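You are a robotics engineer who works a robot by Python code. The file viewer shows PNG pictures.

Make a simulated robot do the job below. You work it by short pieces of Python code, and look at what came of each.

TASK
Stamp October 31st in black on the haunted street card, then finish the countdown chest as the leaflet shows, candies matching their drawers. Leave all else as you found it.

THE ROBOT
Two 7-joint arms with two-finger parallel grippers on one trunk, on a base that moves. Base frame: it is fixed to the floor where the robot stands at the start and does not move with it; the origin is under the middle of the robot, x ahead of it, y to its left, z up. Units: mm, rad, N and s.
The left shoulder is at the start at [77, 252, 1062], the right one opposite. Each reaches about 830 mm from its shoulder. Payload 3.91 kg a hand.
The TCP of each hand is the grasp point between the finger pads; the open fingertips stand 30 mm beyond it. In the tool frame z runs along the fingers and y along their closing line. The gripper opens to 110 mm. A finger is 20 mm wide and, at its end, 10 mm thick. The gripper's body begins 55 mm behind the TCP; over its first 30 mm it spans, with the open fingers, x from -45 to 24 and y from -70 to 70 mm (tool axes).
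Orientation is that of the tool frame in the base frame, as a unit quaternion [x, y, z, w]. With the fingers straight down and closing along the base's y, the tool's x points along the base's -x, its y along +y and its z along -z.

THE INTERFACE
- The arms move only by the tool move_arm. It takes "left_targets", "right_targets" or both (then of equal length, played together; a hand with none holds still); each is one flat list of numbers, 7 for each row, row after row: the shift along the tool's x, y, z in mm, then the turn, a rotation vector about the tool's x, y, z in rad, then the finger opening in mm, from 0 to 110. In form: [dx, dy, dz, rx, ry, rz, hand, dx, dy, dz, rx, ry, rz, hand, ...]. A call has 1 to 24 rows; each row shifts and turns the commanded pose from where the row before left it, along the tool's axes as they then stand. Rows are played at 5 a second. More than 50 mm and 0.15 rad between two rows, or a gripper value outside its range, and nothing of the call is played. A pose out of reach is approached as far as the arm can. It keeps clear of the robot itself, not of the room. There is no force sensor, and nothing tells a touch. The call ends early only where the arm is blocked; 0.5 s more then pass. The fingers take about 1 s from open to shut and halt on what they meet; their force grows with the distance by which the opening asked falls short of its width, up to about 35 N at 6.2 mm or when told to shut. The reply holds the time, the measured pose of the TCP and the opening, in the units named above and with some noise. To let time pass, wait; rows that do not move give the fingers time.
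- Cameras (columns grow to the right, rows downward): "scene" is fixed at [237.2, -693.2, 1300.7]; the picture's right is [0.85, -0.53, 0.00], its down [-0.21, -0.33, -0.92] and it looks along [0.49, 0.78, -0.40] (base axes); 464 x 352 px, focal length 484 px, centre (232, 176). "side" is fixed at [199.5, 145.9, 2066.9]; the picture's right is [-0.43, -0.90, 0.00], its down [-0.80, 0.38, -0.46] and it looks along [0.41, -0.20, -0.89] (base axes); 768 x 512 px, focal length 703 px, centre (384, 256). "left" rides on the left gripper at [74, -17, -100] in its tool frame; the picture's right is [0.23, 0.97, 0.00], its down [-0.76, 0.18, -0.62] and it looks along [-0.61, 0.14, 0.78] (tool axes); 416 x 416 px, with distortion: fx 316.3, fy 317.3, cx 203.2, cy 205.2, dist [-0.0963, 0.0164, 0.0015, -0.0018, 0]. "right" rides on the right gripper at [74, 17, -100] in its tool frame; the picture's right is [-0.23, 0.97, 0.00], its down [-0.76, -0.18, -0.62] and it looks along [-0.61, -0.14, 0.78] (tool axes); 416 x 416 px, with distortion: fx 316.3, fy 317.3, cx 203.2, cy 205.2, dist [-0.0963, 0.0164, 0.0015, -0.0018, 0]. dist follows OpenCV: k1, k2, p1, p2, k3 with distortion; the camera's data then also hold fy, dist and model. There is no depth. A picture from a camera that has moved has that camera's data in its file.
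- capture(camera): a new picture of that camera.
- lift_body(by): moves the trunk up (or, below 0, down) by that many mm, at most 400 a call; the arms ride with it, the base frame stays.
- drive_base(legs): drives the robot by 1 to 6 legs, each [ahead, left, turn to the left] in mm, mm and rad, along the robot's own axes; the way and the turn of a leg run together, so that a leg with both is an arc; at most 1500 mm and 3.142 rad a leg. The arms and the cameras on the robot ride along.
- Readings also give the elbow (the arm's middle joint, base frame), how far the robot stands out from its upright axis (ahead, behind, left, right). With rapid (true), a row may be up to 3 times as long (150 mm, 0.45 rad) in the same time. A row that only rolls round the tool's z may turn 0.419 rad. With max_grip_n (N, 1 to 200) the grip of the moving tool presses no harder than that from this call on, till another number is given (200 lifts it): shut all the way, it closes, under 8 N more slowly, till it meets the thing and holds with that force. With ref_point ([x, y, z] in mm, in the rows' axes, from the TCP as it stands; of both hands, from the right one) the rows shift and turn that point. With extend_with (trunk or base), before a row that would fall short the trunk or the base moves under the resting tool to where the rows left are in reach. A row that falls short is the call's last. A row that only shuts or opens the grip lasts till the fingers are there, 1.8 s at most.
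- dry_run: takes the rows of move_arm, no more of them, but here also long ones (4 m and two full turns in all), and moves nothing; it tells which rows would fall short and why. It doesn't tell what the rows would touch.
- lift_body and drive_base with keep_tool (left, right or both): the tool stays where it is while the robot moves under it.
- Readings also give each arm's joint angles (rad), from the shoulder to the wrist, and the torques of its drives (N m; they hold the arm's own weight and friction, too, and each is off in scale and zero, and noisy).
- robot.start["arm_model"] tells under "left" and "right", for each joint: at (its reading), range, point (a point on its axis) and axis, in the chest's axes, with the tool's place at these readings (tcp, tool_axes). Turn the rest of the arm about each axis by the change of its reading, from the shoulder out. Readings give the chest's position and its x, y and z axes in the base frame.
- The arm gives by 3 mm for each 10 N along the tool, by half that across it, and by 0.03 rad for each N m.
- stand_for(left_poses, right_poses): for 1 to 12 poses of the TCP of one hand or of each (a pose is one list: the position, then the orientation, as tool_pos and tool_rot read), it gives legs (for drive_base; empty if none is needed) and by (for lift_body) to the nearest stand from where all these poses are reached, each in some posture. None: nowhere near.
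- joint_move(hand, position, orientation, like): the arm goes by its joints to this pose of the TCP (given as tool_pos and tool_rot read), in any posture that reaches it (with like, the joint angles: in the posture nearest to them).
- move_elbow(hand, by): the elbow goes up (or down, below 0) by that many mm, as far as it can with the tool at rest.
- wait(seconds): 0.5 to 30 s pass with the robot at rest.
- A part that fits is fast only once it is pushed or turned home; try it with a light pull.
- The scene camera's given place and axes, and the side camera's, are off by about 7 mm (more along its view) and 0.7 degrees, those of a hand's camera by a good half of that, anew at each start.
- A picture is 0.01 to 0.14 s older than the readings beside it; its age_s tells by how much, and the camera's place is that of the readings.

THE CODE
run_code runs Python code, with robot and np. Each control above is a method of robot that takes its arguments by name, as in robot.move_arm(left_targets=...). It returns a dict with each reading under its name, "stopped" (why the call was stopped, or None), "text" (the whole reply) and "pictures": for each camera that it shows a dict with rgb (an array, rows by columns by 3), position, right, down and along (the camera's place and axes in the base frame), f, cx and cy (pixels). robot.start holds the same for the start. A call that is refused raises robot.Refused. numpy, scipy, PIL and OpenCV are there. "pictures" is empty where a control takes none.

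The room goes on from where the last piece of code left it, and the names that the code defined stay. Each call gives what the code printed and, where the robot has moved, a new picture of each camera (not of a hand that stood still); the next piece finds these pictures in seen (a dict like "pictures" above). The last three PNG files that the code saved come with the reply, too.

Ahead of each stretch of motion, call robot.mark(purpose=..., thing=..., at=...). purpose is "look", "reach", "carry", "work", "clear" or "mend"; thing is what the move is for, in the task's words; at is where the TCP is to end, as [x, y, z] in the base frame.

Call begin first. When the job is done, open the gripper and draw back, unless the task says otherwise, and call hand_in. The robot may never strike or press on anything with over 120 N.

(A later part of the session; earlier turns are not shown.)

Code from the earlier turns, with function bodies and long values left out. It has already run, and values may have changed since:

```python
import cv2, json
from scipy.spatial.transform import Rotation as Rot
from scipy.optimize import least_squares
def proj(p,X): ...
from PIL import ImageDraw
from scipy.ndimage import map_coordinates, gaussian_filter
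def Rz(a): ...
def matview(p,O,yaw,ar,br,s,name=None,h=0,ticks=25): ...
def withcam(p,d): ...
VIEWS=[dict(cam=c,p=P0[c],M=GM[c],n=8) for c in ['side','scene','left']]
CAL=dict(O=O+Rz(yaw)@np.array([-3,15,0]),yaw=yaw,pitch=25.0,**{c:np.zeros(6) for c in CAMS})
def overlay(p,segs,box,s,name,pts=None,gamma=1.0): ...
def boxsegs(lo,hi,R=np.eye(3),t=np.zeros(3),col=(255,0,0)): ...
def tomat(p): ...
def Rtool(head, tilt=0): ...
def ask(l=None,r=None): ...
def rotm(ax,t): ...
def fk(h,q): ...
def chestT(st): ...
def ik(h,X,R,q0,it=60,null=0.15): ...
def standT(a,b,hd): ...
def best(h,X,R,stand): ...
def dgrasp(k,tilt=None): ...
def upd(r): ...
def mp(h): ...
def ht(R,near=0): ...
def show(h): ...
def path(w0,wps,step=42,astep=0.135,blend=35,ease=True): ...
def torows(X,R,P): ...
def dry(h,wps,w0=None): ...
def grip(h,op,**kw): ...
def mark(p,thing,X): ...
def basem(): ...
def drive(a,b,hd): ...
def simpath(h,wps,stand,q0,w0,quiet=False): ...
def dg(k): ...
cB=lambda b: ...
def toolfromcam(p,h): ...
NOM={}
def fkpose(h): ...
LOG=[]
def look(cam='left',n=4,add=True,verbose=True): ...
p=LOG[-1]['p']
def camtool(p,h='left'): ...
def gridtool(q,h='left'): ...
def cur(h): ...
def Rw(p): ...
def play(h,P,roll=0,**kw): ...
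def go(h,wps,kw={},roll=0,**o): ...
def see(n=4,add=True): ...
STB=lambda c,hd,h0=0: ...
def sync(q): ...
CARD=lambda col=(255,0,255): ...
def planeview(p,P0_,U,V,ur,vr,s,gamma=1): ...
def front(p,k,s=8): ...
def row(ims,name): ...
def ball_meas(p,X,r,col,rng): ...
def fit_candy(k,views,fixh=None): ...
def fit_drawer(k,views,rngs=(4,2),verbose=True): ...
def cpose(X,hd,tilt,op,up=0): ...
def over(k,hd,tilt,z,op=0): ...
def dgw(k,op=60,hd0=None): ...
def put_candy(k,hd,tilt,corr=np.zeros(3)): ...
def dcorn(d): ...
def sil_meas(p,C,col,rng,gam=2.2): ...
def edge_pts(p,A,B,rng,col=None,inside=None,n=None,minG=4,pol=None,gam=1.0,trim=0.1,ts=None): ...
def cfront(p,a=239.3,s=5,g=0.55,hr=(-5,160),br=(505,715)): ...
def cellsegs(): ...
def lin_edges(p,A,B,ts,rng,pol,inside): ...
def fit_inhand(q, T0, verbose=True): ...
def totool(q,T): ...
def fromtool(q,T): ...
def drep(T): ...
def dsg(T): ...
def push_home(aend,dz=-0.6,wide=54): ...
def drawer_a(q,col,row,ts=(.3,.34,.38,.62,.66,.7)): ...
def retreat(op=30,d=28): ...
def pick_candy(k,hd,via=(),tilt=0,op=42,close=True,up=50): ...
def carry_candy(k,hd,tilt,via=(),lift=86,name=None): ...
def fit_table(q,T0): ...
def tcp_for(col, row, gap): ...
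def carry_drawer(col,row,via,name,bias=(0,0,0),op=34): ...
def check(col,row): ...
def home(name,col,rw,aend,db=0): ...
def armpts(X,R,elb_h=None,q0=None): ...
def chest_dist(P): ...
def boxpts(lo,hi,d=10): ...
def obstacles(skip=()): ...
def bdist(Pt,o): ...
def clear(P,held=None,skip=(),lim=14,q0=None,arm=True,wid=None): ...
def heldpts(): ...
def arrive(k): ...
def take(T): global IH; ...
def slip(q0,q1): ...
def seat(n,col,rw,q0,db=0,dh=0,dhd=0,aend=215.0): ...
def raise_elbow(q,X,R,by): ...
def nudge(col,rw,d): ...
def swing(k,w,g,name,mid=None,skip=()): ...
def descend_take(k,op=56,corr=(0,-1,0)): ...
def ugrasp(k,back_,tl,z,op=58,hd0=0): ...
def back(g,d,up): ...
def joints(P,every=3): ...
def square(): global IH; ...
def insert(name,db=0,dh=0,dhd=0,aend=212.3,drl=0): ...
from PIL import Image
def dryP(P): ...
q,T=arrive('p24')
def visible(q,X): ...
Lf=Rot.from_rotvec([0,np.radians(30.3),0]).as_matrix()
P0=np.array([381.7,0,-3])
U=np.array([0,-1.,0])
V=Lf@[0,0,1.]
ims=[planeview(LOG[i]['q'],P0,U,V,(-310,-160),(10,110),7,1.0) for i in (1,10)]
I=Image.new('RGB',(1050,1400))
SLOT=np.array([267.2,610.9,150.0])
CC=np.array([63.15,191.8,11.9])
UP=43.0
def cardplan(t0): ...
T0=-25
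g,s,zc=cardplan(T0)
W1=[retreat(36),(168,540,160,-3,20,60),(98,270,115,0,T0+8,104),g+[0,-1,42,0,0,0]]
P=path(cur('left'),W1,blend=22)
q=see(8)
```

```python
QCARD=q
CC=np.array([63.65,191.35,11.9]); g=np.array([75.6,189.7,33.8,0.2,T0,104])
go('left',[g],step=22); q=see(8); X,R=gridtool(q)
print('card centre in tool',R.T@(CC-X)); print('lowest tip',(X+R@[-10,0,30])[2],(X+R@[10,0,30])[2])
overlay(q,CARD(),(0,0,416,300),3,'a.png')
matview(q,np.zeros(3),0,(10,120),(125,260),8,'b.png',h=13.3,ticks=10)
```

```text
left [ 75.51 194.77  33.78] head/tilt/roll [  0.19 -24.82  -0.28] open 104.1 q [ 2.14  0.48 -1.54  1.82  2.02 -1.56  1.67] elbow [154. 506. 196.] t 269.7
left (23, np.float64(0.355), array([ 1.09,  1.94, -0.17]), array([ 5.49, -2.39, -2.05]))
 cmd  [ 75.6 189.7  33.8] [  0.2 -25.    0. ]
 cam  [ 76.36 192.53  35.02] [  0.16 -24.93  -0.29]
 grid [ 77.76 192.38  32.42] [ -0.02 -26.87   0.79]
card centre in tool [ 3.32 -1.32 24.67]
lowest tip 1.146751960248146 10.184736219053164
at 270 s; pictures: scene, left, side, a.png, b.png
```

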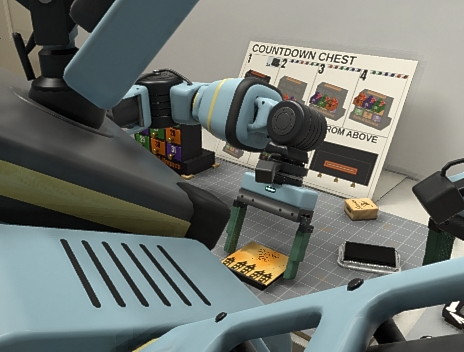

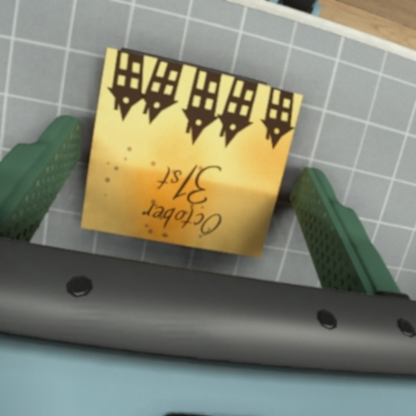

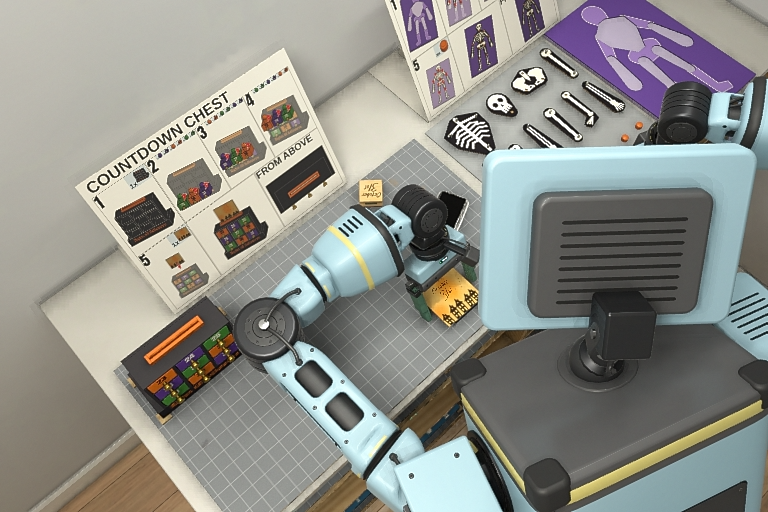

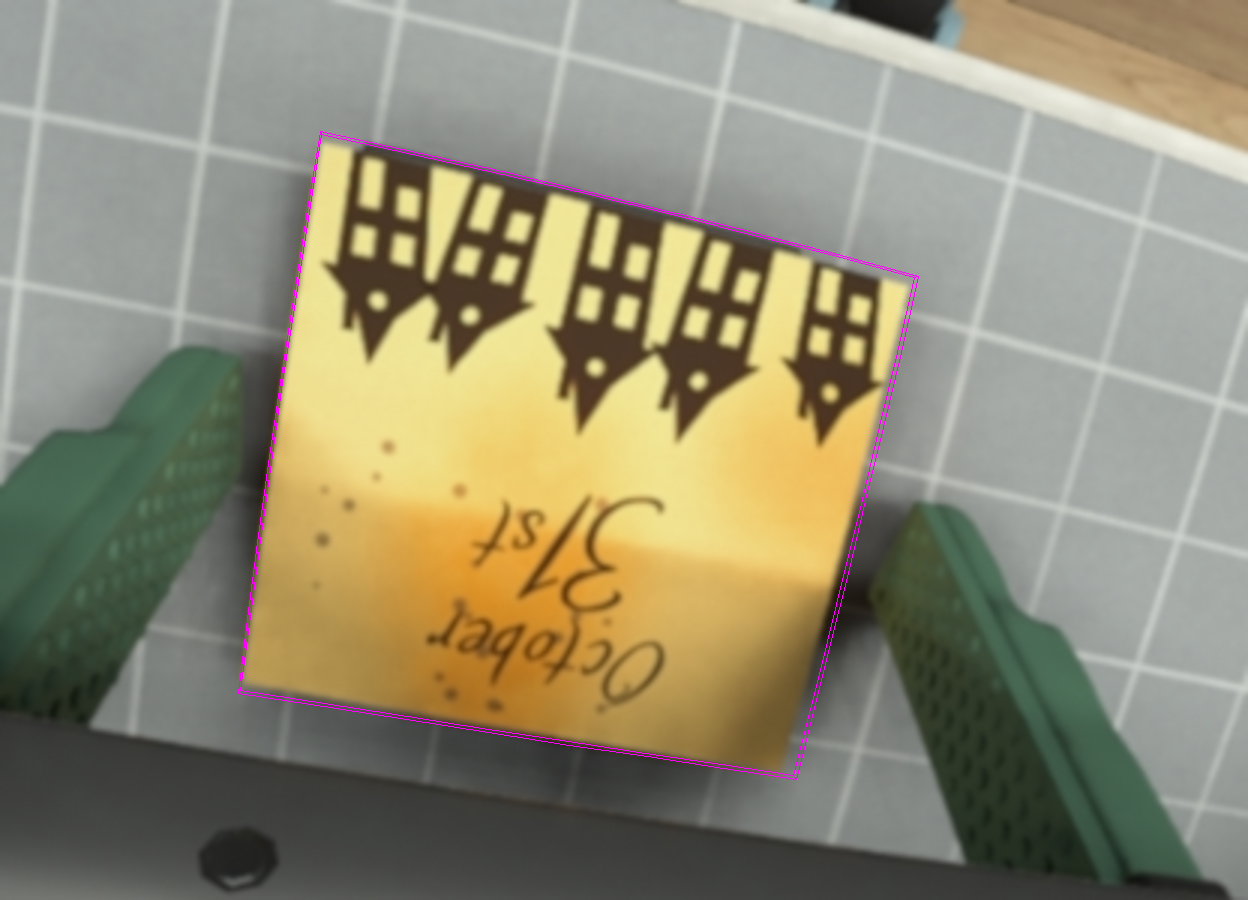

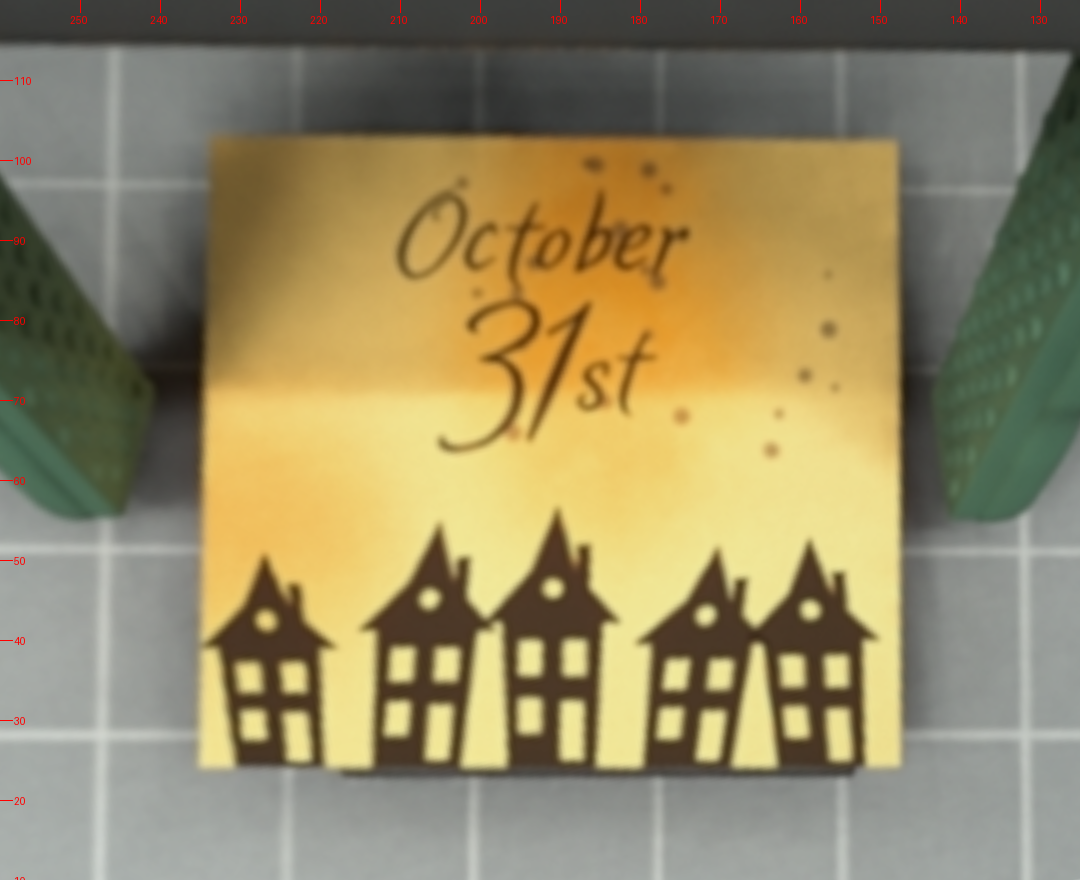

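```python
VIEWS.pop()
# card frame: origin at the middle of the face, x toward its top, y to its left, z out of the face
C0=(np.array([63.65,191.35,13.3]),np.eye(3)); CS=5
def cardimg(q,T,m=6):
    I=planeview(q,T[0],-T[1][:,1],T[1][:,0],(-44.4-m,44.4+m),(-40.2-m,40.2+m),CS); return np.array(I)
def hp(I):
    g=np.log(I[...,:2].mean(2).astype(np.float32)+20); return gaussian_filter(g,1.2)-gaussian_filter(g,12)
TPL=hp(cardimg(QCARD,C0)); 
PTS=[(x,y) for x in (-33,-26,-18) for y in (35,17,1,-18,-33)]+[(7,8),(7,-8),(15,8),(14,-6),(27,14),(27,2),(27,-11),(12,-32),(34,-8)]
def fit_card(q,T,it=3,free=range(6),verbose=True):
    for k in range(it):
        J=hp(cardimg(q,T)); src=[];dst=[]; r=26; s=22 if k==0 else 8
        for x,y in PTS:
            u=int(round((50.4-y)*CS)); v=int(round((46.2-x)*CS)); rr=min(r,v-1,TPL.shape[0]-v-s-1,v-s)
            t=TPL[v-rr:v+rr,u-r:u+r]; W=J[v-rr-s:v+rr+s,u-r-s:u+r+s]
            M=cv2.matchTemplate(W,t,cv2.TM_CCOEFF_NORMED); j,i=np.unravel_index(M.argmax(),M.shape)
            if M.max()<0.75 or min(i,j)==0 or i==M.shape[1]-1 or j==M.shape[0]-1: continue
            di=0.5*(M[j,i-1]-M[j,i+1])/(M[j,i-1]-2*M[j,i]+M[j,i+1]); dj=0.5*(M[j-1,i]-M[j+1,i])/(M[j-1,i]-2*M[j,i]+M[j+1,i])
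            src.append([x,y,0]); dst.append(proj(q,T[0]+T[1]@[x-(j+dj-s)/CS,y-(i+di-s)/CS,0])[0])
        src=np.array(src,float); dst=np.array(dst)
        def mk(p):
            z=np.zeros(6); z[list(free)]=p; return (T[0]+T[1]@z[:3],T[1]@Rot.from_rotvec(z[3:]).as_matrix())
        f=lambda p:(proj(q,src@mk(p)[1].T+mk(p)[0])-dst).ravel()
        o=least_squares(f,np.zeros(len(list(free))),loss='soft_l1',f_scale=0.2); T=mk(o.x)
    if verbose: print(' card fit',len(src),'rms %.2f'%np.sqrt((o.fun**2).mean()))
    return T
def crep(T): print(' card',T[0],'rot',np.degrees(Rot.from_matrix(T[1]).as_rotvec()))
p=LOG[-1]['p']; T=fit_card(p,C0); crep(T); IC0=totool(p,T); crep(IC0)
grip('left',76,max_grip_n=12)
q=see(10,add=False); p=LOG[-1]['p']; T=fit_card(p,T); crep(T); IC=totool(p,T); crep(IC)
Image.fromarray(cardimg(p,T,14)).resize((1168,1084)).save('a.png')
```

```text
Traceback (most recent call last):
  File "code126", line 28, in <module>
    p=LOG[-1]['p']; T=fit_card(p,C0); crep(T); IC0=totool(p,T); crep(IC0)
                      ~~~~~~~~^^^^^^
  File "code126", line 24, in fit_card
    o=least_squares(f,np.zeros(len(list(free))),loss='soft_l1',f_scale=0.2); T=mk(o.x)
  File "code126", line 23, in <lambda>
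    f=lambda p:(proj(q,src@mk(p)[1].T+mk(p)[0])-dst).ravel()
                       ~~~^~~~~~~~~~~
ValueError: matmul: Input operand 1 has a mismatch in its core dimension 0, with gufunc signature (n?,k),(k,m?)->(n?,m?) (size 3 is different from 0)
at 270 s; pictures: none, as the robot has not moved
```

```python
def campose(p): return tomat(withcam(p,CAL['left']))
p=campose(LOG[-1]['p']); print(gridtool(p)[0]); T=fit_card(p,C0); crep(T); IC0=totool(p,T); crep(IC0)
assert abs(IC0[0][1])<3.5 and 19<IC0[0][2]<25
grip('left',76,max_grip_n=12)
q=see(10,add=False); p=campose(LOG[-1]['p']); T=fit_card(p,T); crep(T); IC=totool(p,T); crep(IC)
Image.fromarray(cardimg(p,T,14)).resize((1168,1084)).save('a.png')
```

```text
[ 76.36 192.53  35.02]
 card fit 24 rms 0.05
 card [ 63.33 190.64  13.2 ] rot [-0.24  0.01  0.03]
 card [ 2.63 -1.74 25.29] rot [ -0.16 155.08  -0.11]
Traceback (most recent call last):
  File "code128", line 3, in <module>
    assert abs(IC0[0][1])<3.5 and 19<IC0[0][2]<25
           ^^^^^^^^^^^^^^^^^^^^^^^^^^^^^^^^^^^^^^
AssertionError
at 270 s; pictures: none, as the robot has not moved
```

```python
c=cur('left'); play('left',np.array([np.r_[c[:5]+[0,-1.2,-0.9,0,0],98]]))
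grip('left',76,max_grip_n=12)
q=see(10,add=False); p=campose(LOG[-1]['p']); T=fit_card(p,T); crep(T); IC=totool(p,T); crep(IC)
Image.fromarray(cardimg(p,T,14)).resize((1168,1084)).save('a.png')
```

```text
left [ 75.74 192.5   32.88] head/tilt/roll [ -0.08 -24.9   -0.2 ] open 87.3 q [ 2.14  0.48 -1.54  1.82  2.02 -1.55  1.68] elbow [154. 502. 194.] t 271.7
left (26, np.float64(0.226), array([ 0.8 ,  1.02, -0.08]), array([ 3.54, -2.76, -1.38]))
 cmd  [ 75.6 188.5  32.9] [  0.2 -25.    0. ]
 cam  [ 75.1  191.34  33.66] [  0.15 -24.88  -0.21]
 grid [ 76.49 190.24  32.03] [  0.06 -25.9    0.59]
 card fit 24 rms 0.05
 card [ 62.8  191.58  13.52] rot [-0.05 -0.04  0.01]
 card [ 2.68  0.35 23.45] rot [ -0.14 155.08  -0.26]
at 272 s; pictures: scene, left, side, a.png
```

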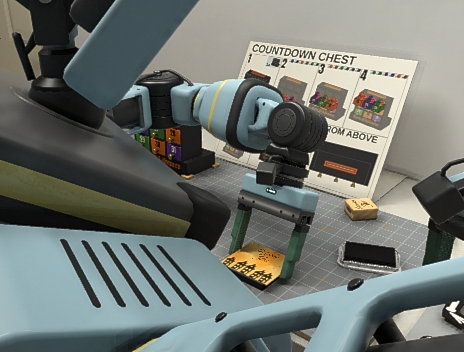

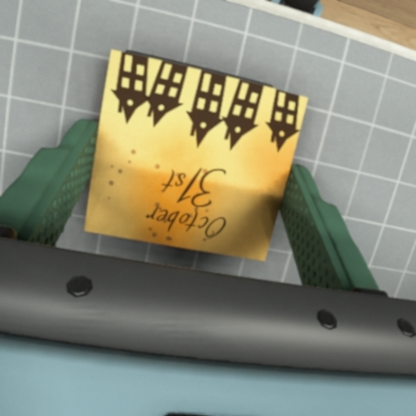

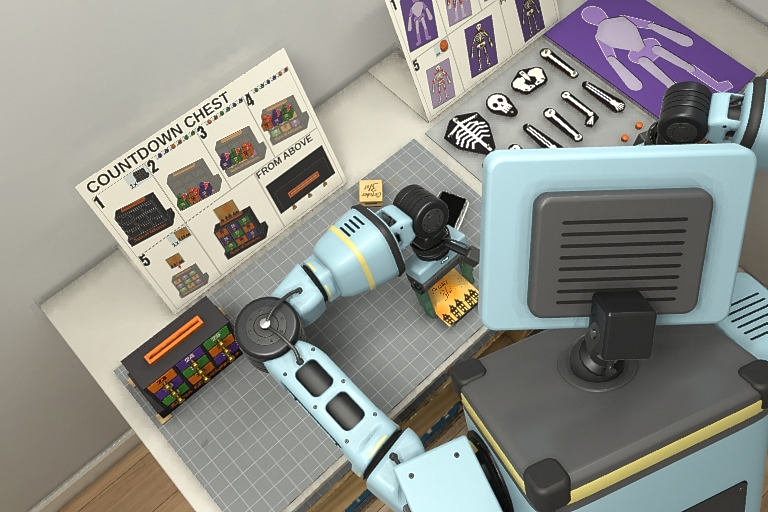

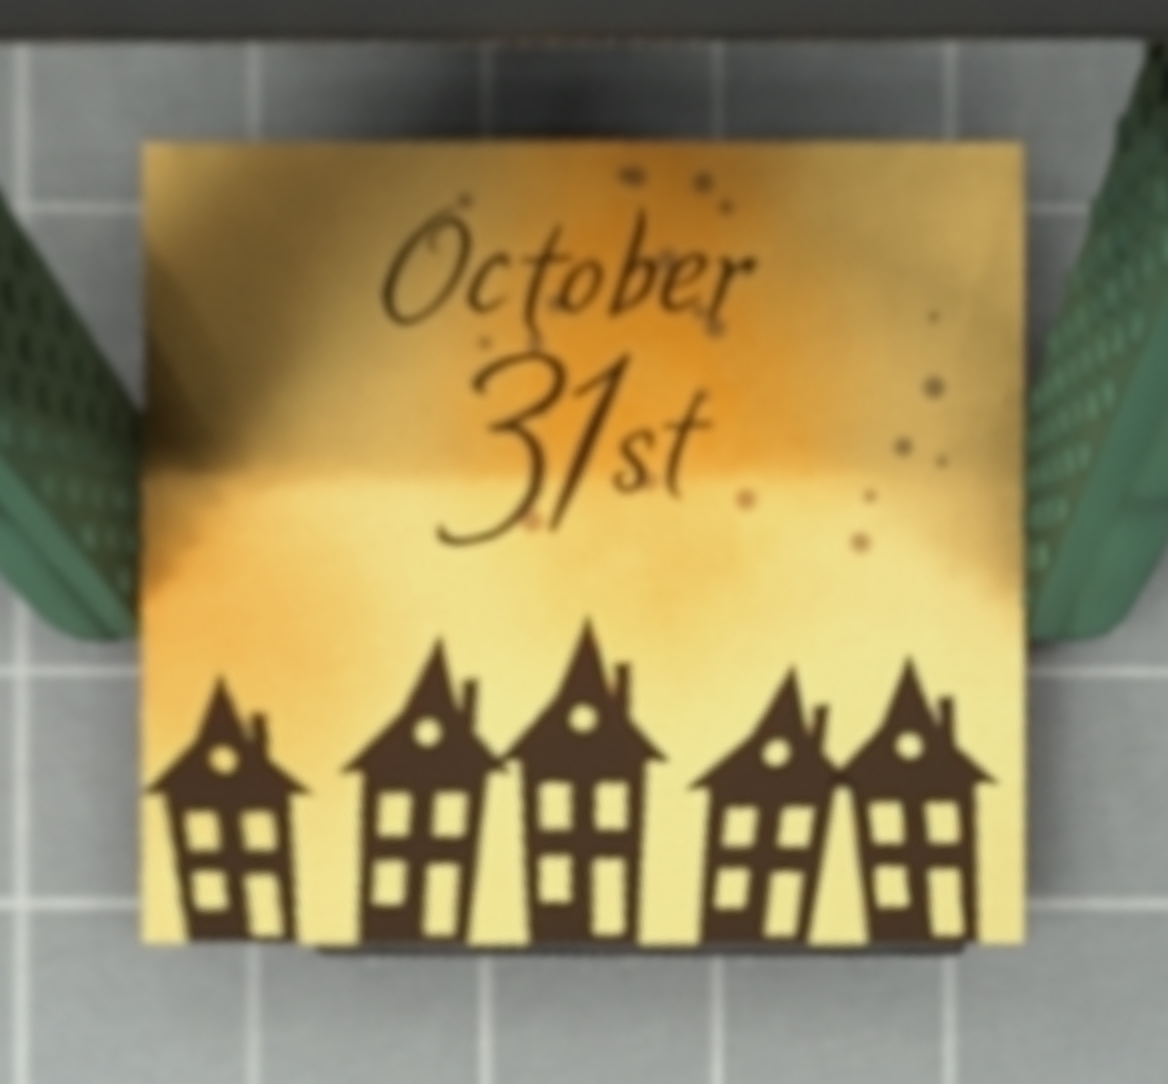

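```python
for i in (0,7,8,47,48):
    qq=LOG[i]['q']
    try:
        print(i,qq['position'].round()); T_=fit_card(qq,C0); crep(T_); T_=fit_card(qq,C0,free=(0,1,5)); crep(T_)
    except Exception as ex: print('fail',ex)
qq=LOG[48]['q']; 
I1=planeview(qq,np.array([0,235.7,0]),np.array([-1.,0,0]),np.array([0,0,1.]),(-115,-10),(-5,25),10,0.7)
qq=LOG[49]['q']; 
I2=planeview(qq,np.array([0,235.7,0]),np.array([-1.,0,0]),np.array([0,0,1.]),(-115,-10),(-5,25),10,0.7)
qq=LOG[46]['q']; 
I3=planeview(qq,np.array([0,147.0,0]),np.array([1.,0,0]),np.array([0,0,1.]),(10,115),(-5,25),10,0.7)
I=Image.new('RGB',(1050,900)); 
for k,J in enumerate((I1,I2,I3)):
    d=ImageDraw.Draw(J)
    for h in (0,5,10,13.3,15): d.line([(0,(25-h)*10),(60,(25-h)*10)],fill='red'); d.text((62,(25-h)*10-5),str(h),fill='red')
    I.paste(J,(0,300*k))
I.save('a.png')
```

```text
0 [  4. 152. 285.]
 card fit 13 rms 0.05
 card [ 63.42 191.71  13.21] rot [0.03 0.11 0.02]
 card fit 13 rms 0.05
 card [ 63.41 191.7   13.3 ] rot [0.   0.   0.01]
7 [152. 206. 163.]
fail matmul: Input operand 1 has a mismatch in its core dimension 0, with gufunc signature (n?,k),(k,m?)->(n?,m?) (size 3 is different from 0)
8 [154. 207. 150.]
 card fit 5 rms 0.07
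 card [ 63.95 191.24  14.18] rot [ 0.86 -0.32 -0.74]
 card fit 5 rms 0.09
 card [ 63.32 191.61  13.3 ] rot [ 0.    0.   -0.01]
47 [ 83. 165. 164.]
 card fit 1 rms 0.00
 card [ 63.65 191.35  13.3 ] rot [ 0.11 -0.22  0.15]
 card fit 1 rms 0.00
 card [ 63.67 191.36  13.3 ] rot [0.   0.   0.21]
48 [ 83. 348. 121.]
 card fit 9 rms 0.09
 card [ 63.6  190.86  13.53] rot [ 0.29 -0.13  0.12]
 card fit 9 rms 0.13
 card [ 63.58 190.48  13.3 ] rot [0.   0.   0.09]
at 272 s; pictures: a.png
```

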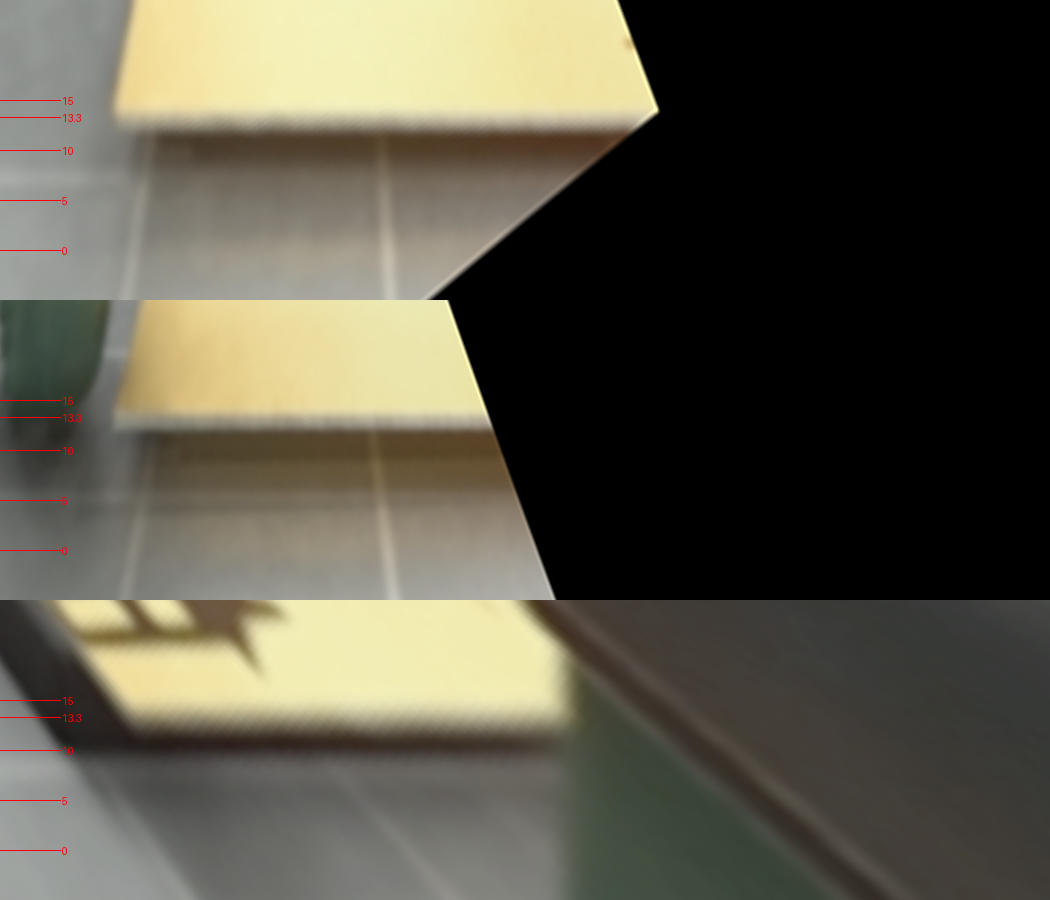

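```python
KS=0.9965; camT=withcam(NOM['left'],CAL['left'])['position']; print(camT)
def truecard(ICx): return (camT+KS*(ICx[0]-camT),ICx[1])
RC=np.array([[0,0,-1.],[0,1,0],[1,0,0]])
def tcp_card(hb,ICx,slot=None):
    t,Rc=truecard(ICx); R=RC@Rc.T; B=t+Rc@[-40,0,-1]; S=SLOT if slot is None else slot
    return np.r_[S[0],S[1],hb]-R@B,R
X,R=tcp_card(167,IC); hd_,tl_,rl_=ht(R,0); print(X,hd_,tl_,rl_)
t,Rc=truecard(IC); HC=boxpts((-40,-44,-2),(40,44,0),6)@Rc.T+t
c=cur('left')
W2=[np.r_[c[:5]+[0,0,45,0,0],76],(160,370,200,-6,25,76),(X[0]-8,545,X[2]+32,hd_,tl_-4,76),(X[0]-0.5,X[1]-1.5,X[2]+18,hd_,tl_,76),(X[0],X[1]-1.5,X[2]+3,hd_,tl_,76)]
P=path(c,W2,blend=22); clear(P,held=HC,skip=('card',),wid=88,lim=30); joints(P); dryP(P); print(P)
```

```text
[ 74.87 -13.51 -99.38]
[246.56 610.69 219.36] -0.16249457445884946 65.07909522821966 -0.13823654109366817
16 rows; close: ['held-holder 10@15', 'held-chest 20@15', 'fing-mat 23@0'] ik err 0.0 margin 0.14 [ 2.52  1.83 -1.46  2.35  0.99 -1.22  0.88]
16 rows: every row is in reach
[[ 75.6  188.5   54.48   0.2  -25.    76.  ]
 [ 82.34 203.    87.64  -0.3  -21.01  76.  ]
 [ 94.45 229.03 105.17  -1.18 -13.83  76.  ]
 [106.55 255.07 122.68  -2.07  -6.66  76.  ]
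 [118.66 281.1  140.2   -2.96   0.51  76.  ]
 [130.77 307.14 157.71  -3.85   7.68  76.  ]
 [142.87 333.17 175.22  -4.74  14.85  76.  ]
 [155.02 359.3  192.67  -5.61  22.03  76.  ]
 [169.21 390.52 206.02  -5.32  29.23  76.  ]
 [184.73 425.1  216.17  -4.16  36.36  76.  ]
 [200.26 459.68 226.32  -3.01  43.49  76.  ]
 [215.78 494.26 236.47  -1.86  50.62  76.  ]
 [231.26 528.89 246.52  -0.71  57.73  76.  ]
 [241.06 566.42 246.69  -0.16  62.41  76.  ]
 [245.52 604.42 238.09  -0.16  64.78  76.  ]
 [246.56 609.19 222.36  -0.16  65.08  76.  ]]
at 272 s; pictures: scene, side
```

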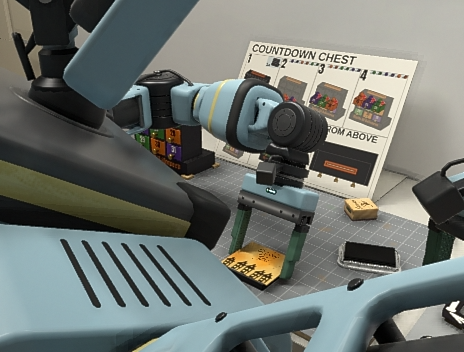

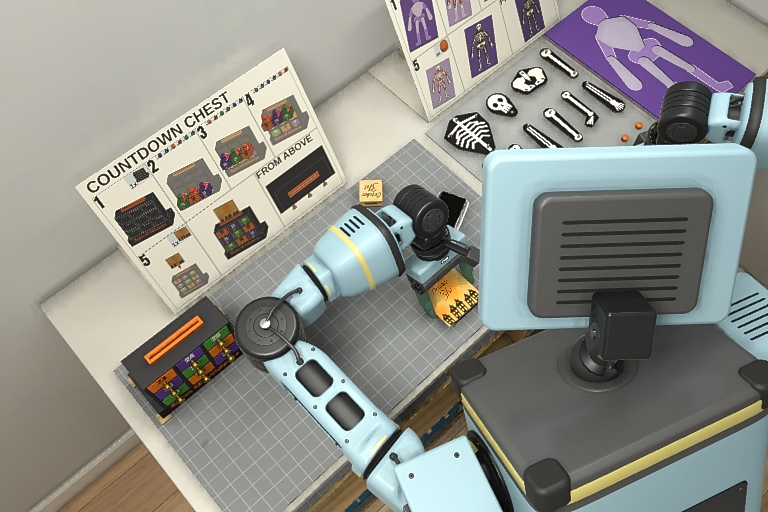

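```python
mark('carry','haunted street card into the slot on the chest',X+[0,0,-17])
play('left',np.array([np.r_[c[:5]+[0,0,5,0,0],76],np.r_[c[:5]+[0,0,20,0,0],76]]))
def cardnow(n=8):
    global IC
    q=see(n,add=False); p=campose(LOG[-1]['p']); T=fit_card(p,fromtool(p,IC)); I2=totool(p,T)
    print(' in hand',I2[0],'shift',I2[0]-IC[0],'turn',np.degrees(Rot.from_matrix(IC[1].T@I2[1]).as_rotvec()))
    return q,p,I2
q,p,I2=cardnow(6)
assert np.linalg.norm(I2[0]-IC[0])<1.5 and Rot.from_matrix(IC[1].T@I2[1]).magnitude()<0.04
W2[0]=np.r_[c[:5]+[3,4,52,0,0],76]
P=path(cur('left'),W2,blend=22); play('left',P,roll=rl_); show('left')
q,p,I2=cardnow(12)
Image.fromarray((255*(p['rgb']/255.)**0.7).astype(np.uint8)).crop((0,0,416,300)).resize((1456,1050),Image.BICUBIC).save('a.png')
```

```text
left (24, np.float64(0.038), array([ 0.02, -0.15,  0.02]), array([0.39, 0.14, 0.25]))
 cmd  [ 75.6 188.5  52.9] [  0.2 -25.    0. ]
 cam  [ 74.31 190.5   55.31] [  0.12 -24.89  -0.37]
 grid [ 75.01 190.69  55.64] [  0.14 -24.74  -0.35]
 card fit 24 rms 0.05
 in hand [ 2.69  0.35 23.43] shift [ 0.01  0.   -0.02] turn [ 0.03 -0.06 -0.  ]
left [247.53 610.2  221.08] head/tilt/roll [-0.75 65.02 -0.33] open 87.3 q [ 2.5   1.84 -1.46  2.35  0.99 -1.19  0.87] elbow [-124.  814.  177.] t 275.9
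left None
 cmd  [246.56 609.19 222.36] [-0.16 65.08 -0.14]
 cam  [248.55 609.74 220.35] [-0.72 65.04 -0.39]
 grid [248.55 609.74 220.35] [-0.72 65.04 -0.39]
 card fit 23 rms 0.05
 in hand [ 2.64  0.36 23.51] shift [-0.04  0.01  0.07] turn [ 0.05 -0.04  0.01]
at 276 s; pictures: scene, left, side, a.png
```

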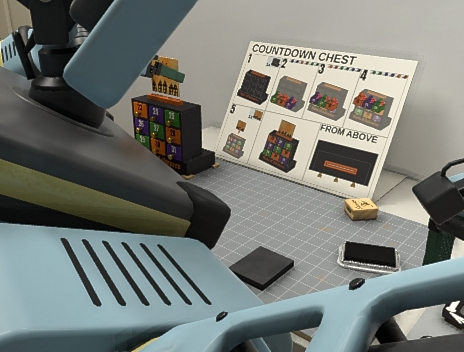

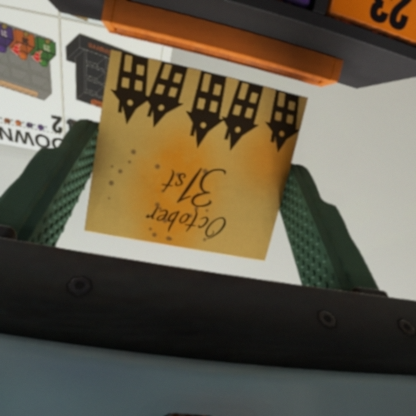

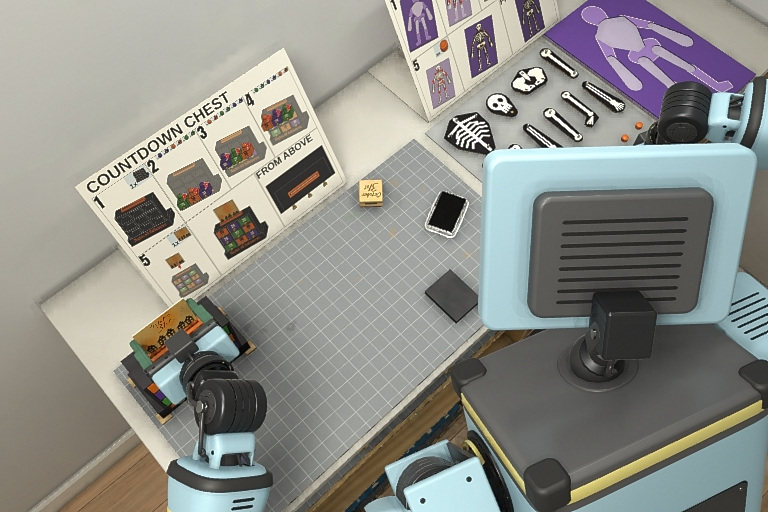

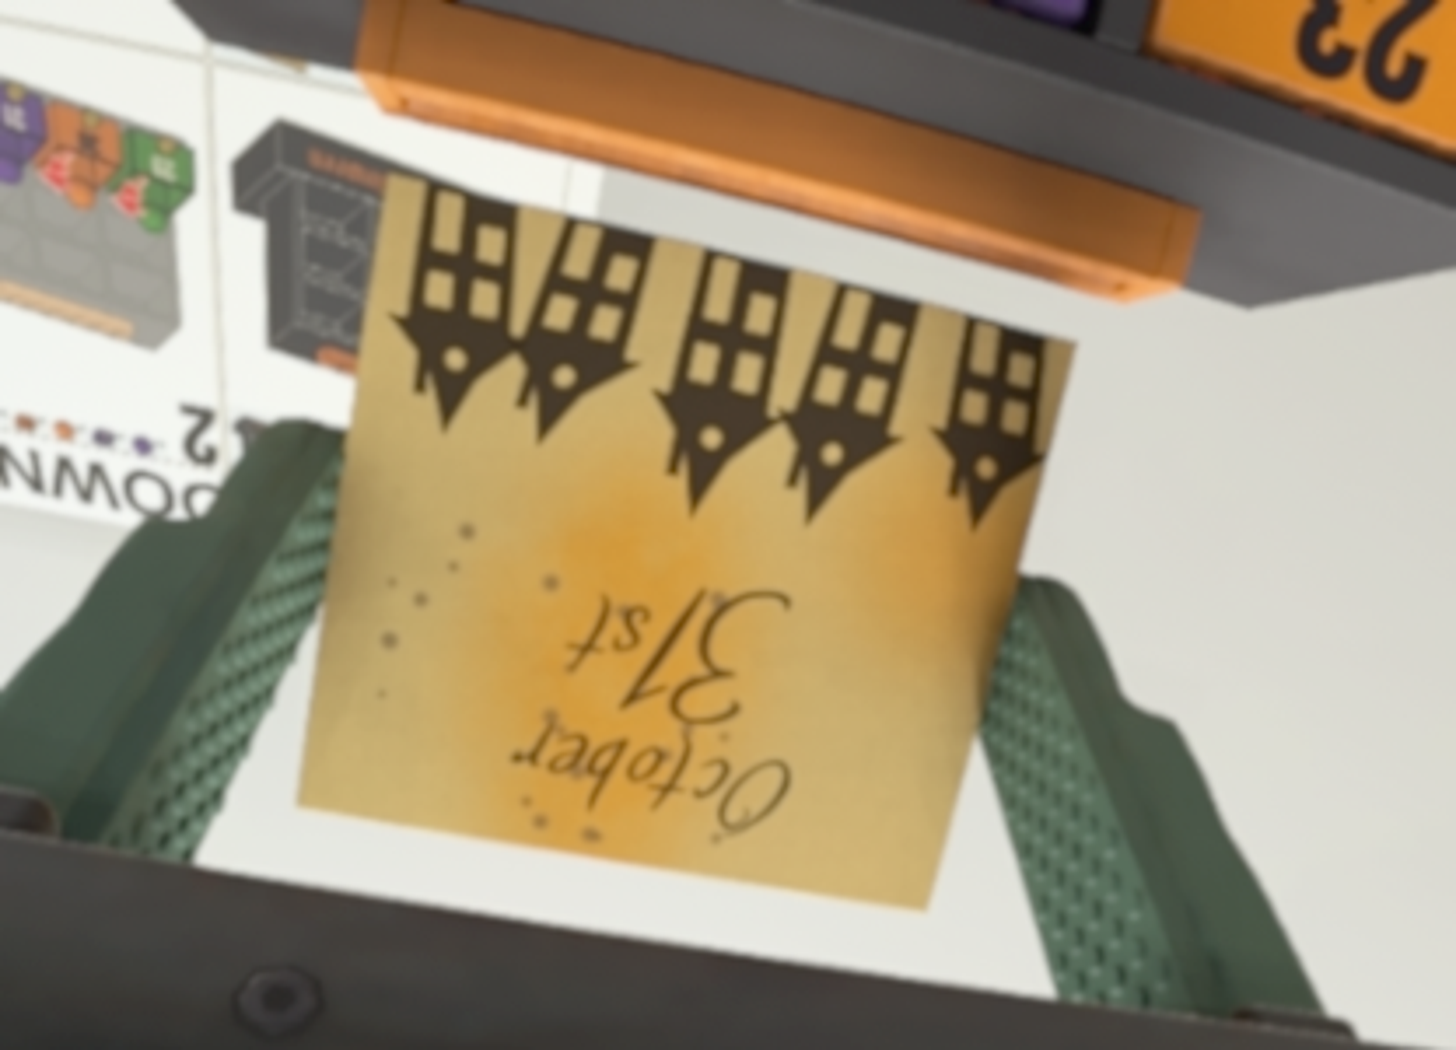

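```python
def holdersegs(a0=258.8,a1=275.6,b0=560.9,b1=660.9,h1=160.3):
    S=boxsegs((a0,b0,150),(a1,b1,h1),np.eye(3),np.zeros(3),(0,255,255))
    S+=[((237.8,530.5,150),(237.8,691.3,150),(0,255,0)),((237.8,691.3,150),(298,691.3,150),(0,255,0)),((298,691.3,150),(298,530.5,150),(0,255,0)),((298,530.5,150),(237.8,530.5,150),(0,255,0))]
    S+=[((264,564.5,h1),(264,657.3,h1),(0,0,255)),((270.4,564.5,h1),(270.4,657.3,h1),(0,0,255))]
    return S
def cardsegs(p,ICx):
    T=fromtool(p,truecard(ICx)); return boxsegs((-40,-44,-2),(40,44,0),T[1],T[0],(255,0,255))
T=fromtool(p,truecard(I2)); print('bottom corners',T[0]+T[1]@[-40,44,-1],T[0]+T[1]@[-40,-44,-1],np.degrees(Rot.from_matrix(T[1]@RC.T).as_rotvec()))
overlay(p,holdersegs()+cardsegs(p,I2),(30,0,416,120),4,'a.png',gamma=0.7)
planeview(p,np.array([258.8,0,0]),np.array([0,-1.,0]),np.array([0,0,1.]),(-700,-520),(138,180),8.5,0.7).save('b.png')
matview(dict(p,rgb=(255*(p['rgb']/255.)**0.8).astype(np.uint8)),np.zeros(3),0,(245,290),(550,672),11,'c.png',h=160.3,ticks=5)
print(p['position'])
```

```text
bottom corners [269.65 653.52 167.79] [268.86 565.53 168.2 ] [-0.27  0.   -0.51]
[126.69 597.58 194.51]
at 276 s; pictures: a.png, b.png, c.png
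```

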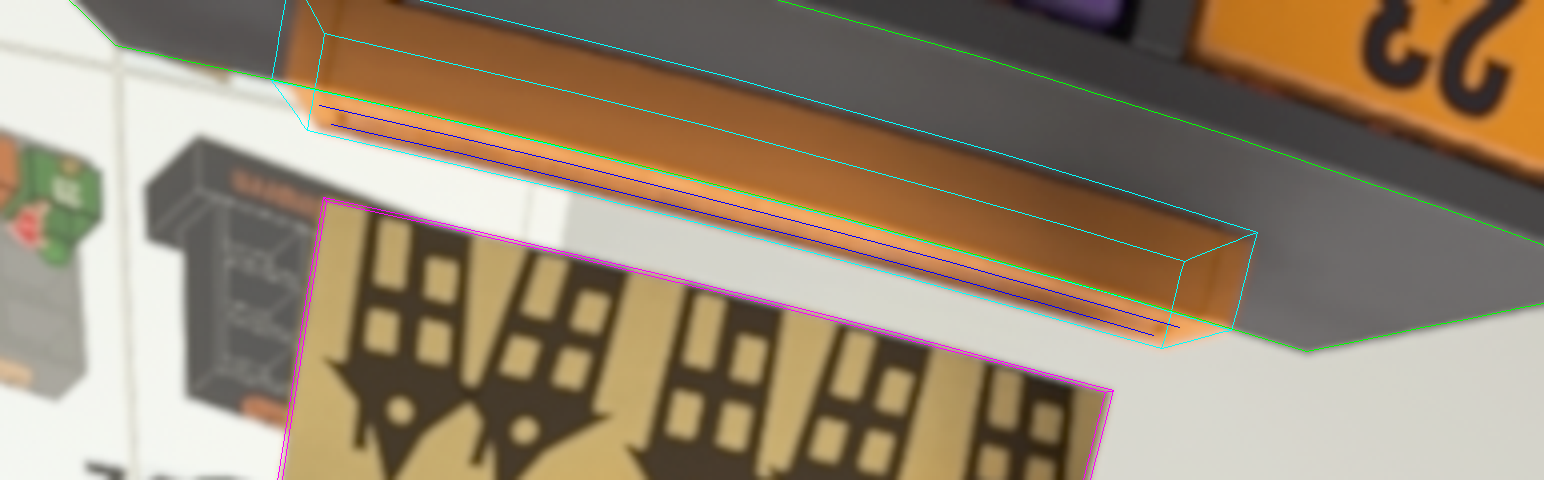

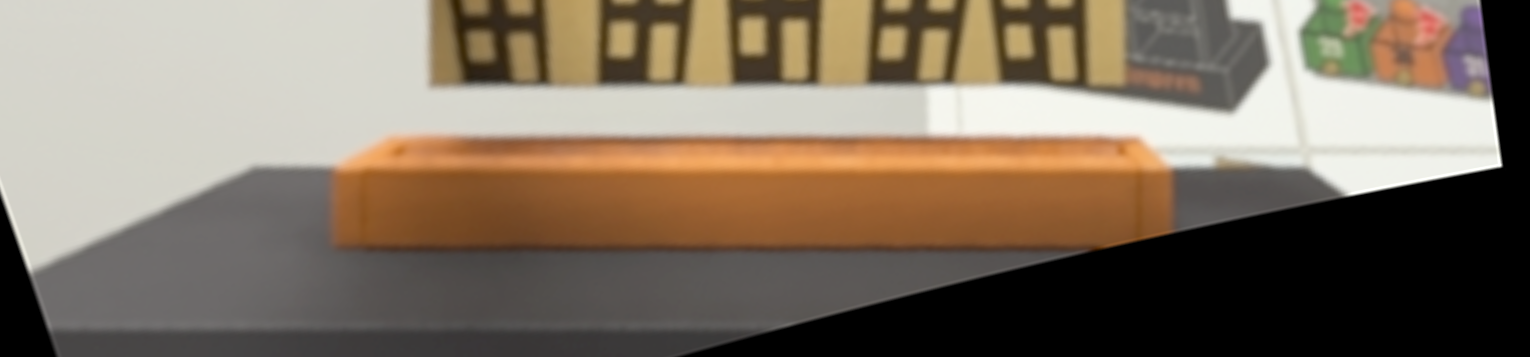

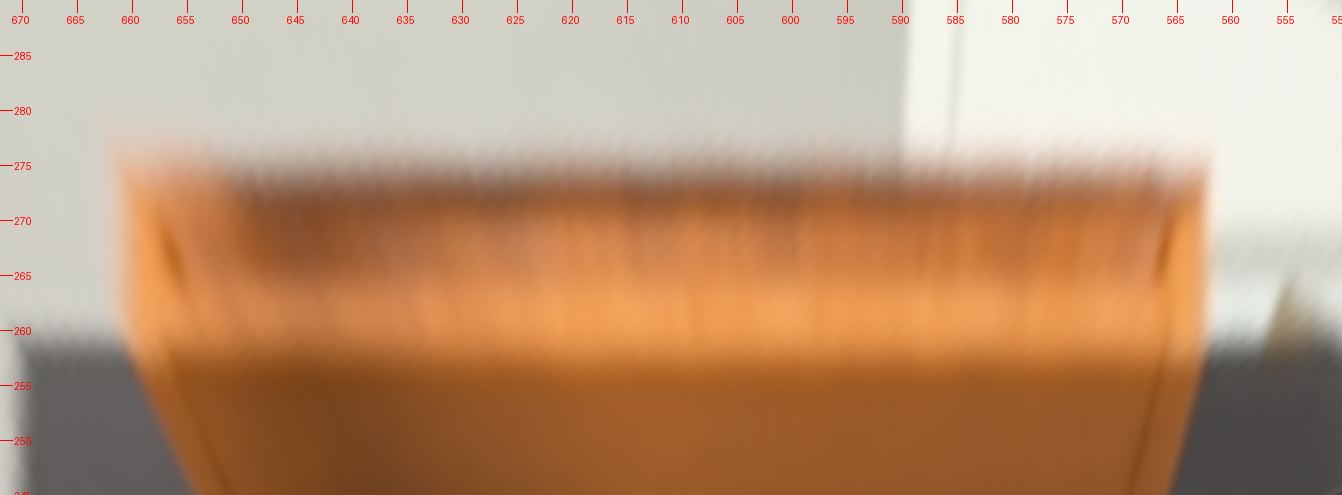

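```python
def edge_meas(q,A,B,t0,t1,n,rng=3.5,kind='edge',wid=3):
    lin=(q['rgb']/255.)**2.2; out=[]
    A=np.array(A,float);B=np.array(B,float)
    for t in np.linspace(t0,t1,n):
        X=A+(B-A)*t; uv=proj(q,np.array([X,X+(B-A)*0.01])); d=uv[1]-uv[0]; d/=np.linalg.norm(d); nn=np.array([-d[1],d[0]])
        s=np.arange(-rng-2,rng+2.01,0.25); w=np.linspace(-wid,wid,2*wid+1) if wid else np.zeros(1)
        G=uv[0]+s[:,None,None]*nn+w[None,:,None]*d-0.5
        H,W_=lin.shape[:2]
        if G[...,0].min()<0 or G[...,1].min()<0 or G[...,0].max()>W_-1 or G[...,1].max()>H-1: continue
        pr=np.stack([map_coordinates(lin[...,k],[G[...,1],G[...,0]],order=3,prefilter=True).mean(1) for k in range(3)],1)
        if kind=='edge':
            g=np.linalg.norm(np.gradient(gaussian_filter(pr,(1.5,0)),axis=0),axis=1)
        else: g=np.gradient(np.gradient(gaussian_filter(pr[:,0],2.5)))
        k=8+np.argmax(g[8:-8])
        if k in (8,len(s)-9): continue
        o=0.5*(g[k-1]-g[k+1])/(g[k-1]-2*g[k]+g[k+1])
        out.append((t,uv[0]+nn*(s[k]+o*0.25),nn,g[k]))
    return out
names=['af','ab','cb0','cb1','ht','a0','a1','b0','b1','h1','s0','s1']
G0=dict(af=237.8,ab=298.5,cb0=529.8,cb1=691.8,ht=150,a0=260,a1=275.5,b0=561,b1=661,h1=160,s0=564.8,s1=657)
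def seg(n,G):
    g=type('o',(),G)
    return {'cf':((g.af,g.cb0,g.ht),(g.af,g.cb1,g.ht)),'cbk':((g.ab,g.cb0,g.ht),(g.ab,g.cb1,g.ht)),'cl':((g.af,g.cb1,g.ht),(g.ab,g.cb1,g.ht)),'cr':((g.af,g.cb0,g.ht),(g.ab,g.cb0,g.ht)),
     'cvl':((g.af,g.cb1,40),(g.af,g.cb1,g.ht)),'cvr':((g.af,g.cb0,40),(g.af,g.cb0,g.ht)),
     'hb':((g.a0,g.b0,g.ht),(g.a0,g.b1,g.ht)),'hf':((g.a0,g.b0,g.h1),(g.a0,g.b1,g.h1)),'hk':((g.a1,g.b0,g.h1),(g.a1,g.b1,g.h1)),
     'hvl':((g.a0,g.b1,g.ht),(g.a0,g.b1,g.h1)),'hvr':((g.a0,g.b0,g.ht),(g.a0,g.b0,g.h1)),'htl':((g.a0,g.b1,g.h1),(g.a1,g.b1,g.h1)),'htr':((g.a0,g.b0,g.h1),(g.a1,g.b0,g.h1)),
     'svl':((g.a0,g.s1,g.ht),(g.a0,g.s1,g.h1)),'svr':((g.a0,g.s0,g.ht),(g.a0,g.s0,g.h1)),'stl':((g.a0,g.s1,g.h1),(g.a1,g.s1,g.h1)),'str':((g.a0,g.s0,g.h1),(g.a1,g.s0,g.h1))}[n]
ALLS=['cf','cbk','cl','cr','cvl','cvr','hb','hf','hk','hvl','hvr','htl','htr']
print(len(LOG),[(i,len(L['M']),gridtool(L['q'])[0].round()) for i,L in enumerate(LOG) if i>=68 and gridtool(L['q'])[0][1]>540 and gridtool(L['q'])[0][0]>160])
def sheetviews(ids):
    I=Image.new('RGB',(1456,1120))
    for k,i in enumerate(ids):
        im=overlay(LOG[i]['q'],[(*seg(n,G0),(0,255,0)) for n in ALLS],(0,150,416,310),3.5,None,gamma=0.55); I.paste(im,(0,560*k))
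    return I
sheetviews([69,72]).save('a.png'); sheetviews([79,81]).save('b.png')
ids=[i for i,L in enumerate(LOG) if gridtool(L['q'])[0][1]>650 and gridtool(L['q'])[0][2]>140 and 160<gridtool(L['q'])[0][0]<220]; print(ids); sheetviews([ids[0],ids[-1]]).save('c.png')
```

```text
97 [(69, 65, array([171., 560., 147.])), (70, 60, array([173., 558., 149.])), (71, 30, array([211., 558., 149.])), (72, 27, array([213., 558., 148.])), (79, 35, array([175., 611., 147.])), (80, 8, array([212., 610., 149.])), (81, 7, array([215., 611., 150.])), (88, 7, array([171., 664., 153.])), (89, 6, array([175., 664., 150.])), (90, 0, array([213., 664., 150.])), (91, 0, array([214., 663., 150.])), (96, 0, array([249., 610., 220.]))]
[88, 89, 90, 91]
at 276 s; pictures: a.png, b.png, c.png
```

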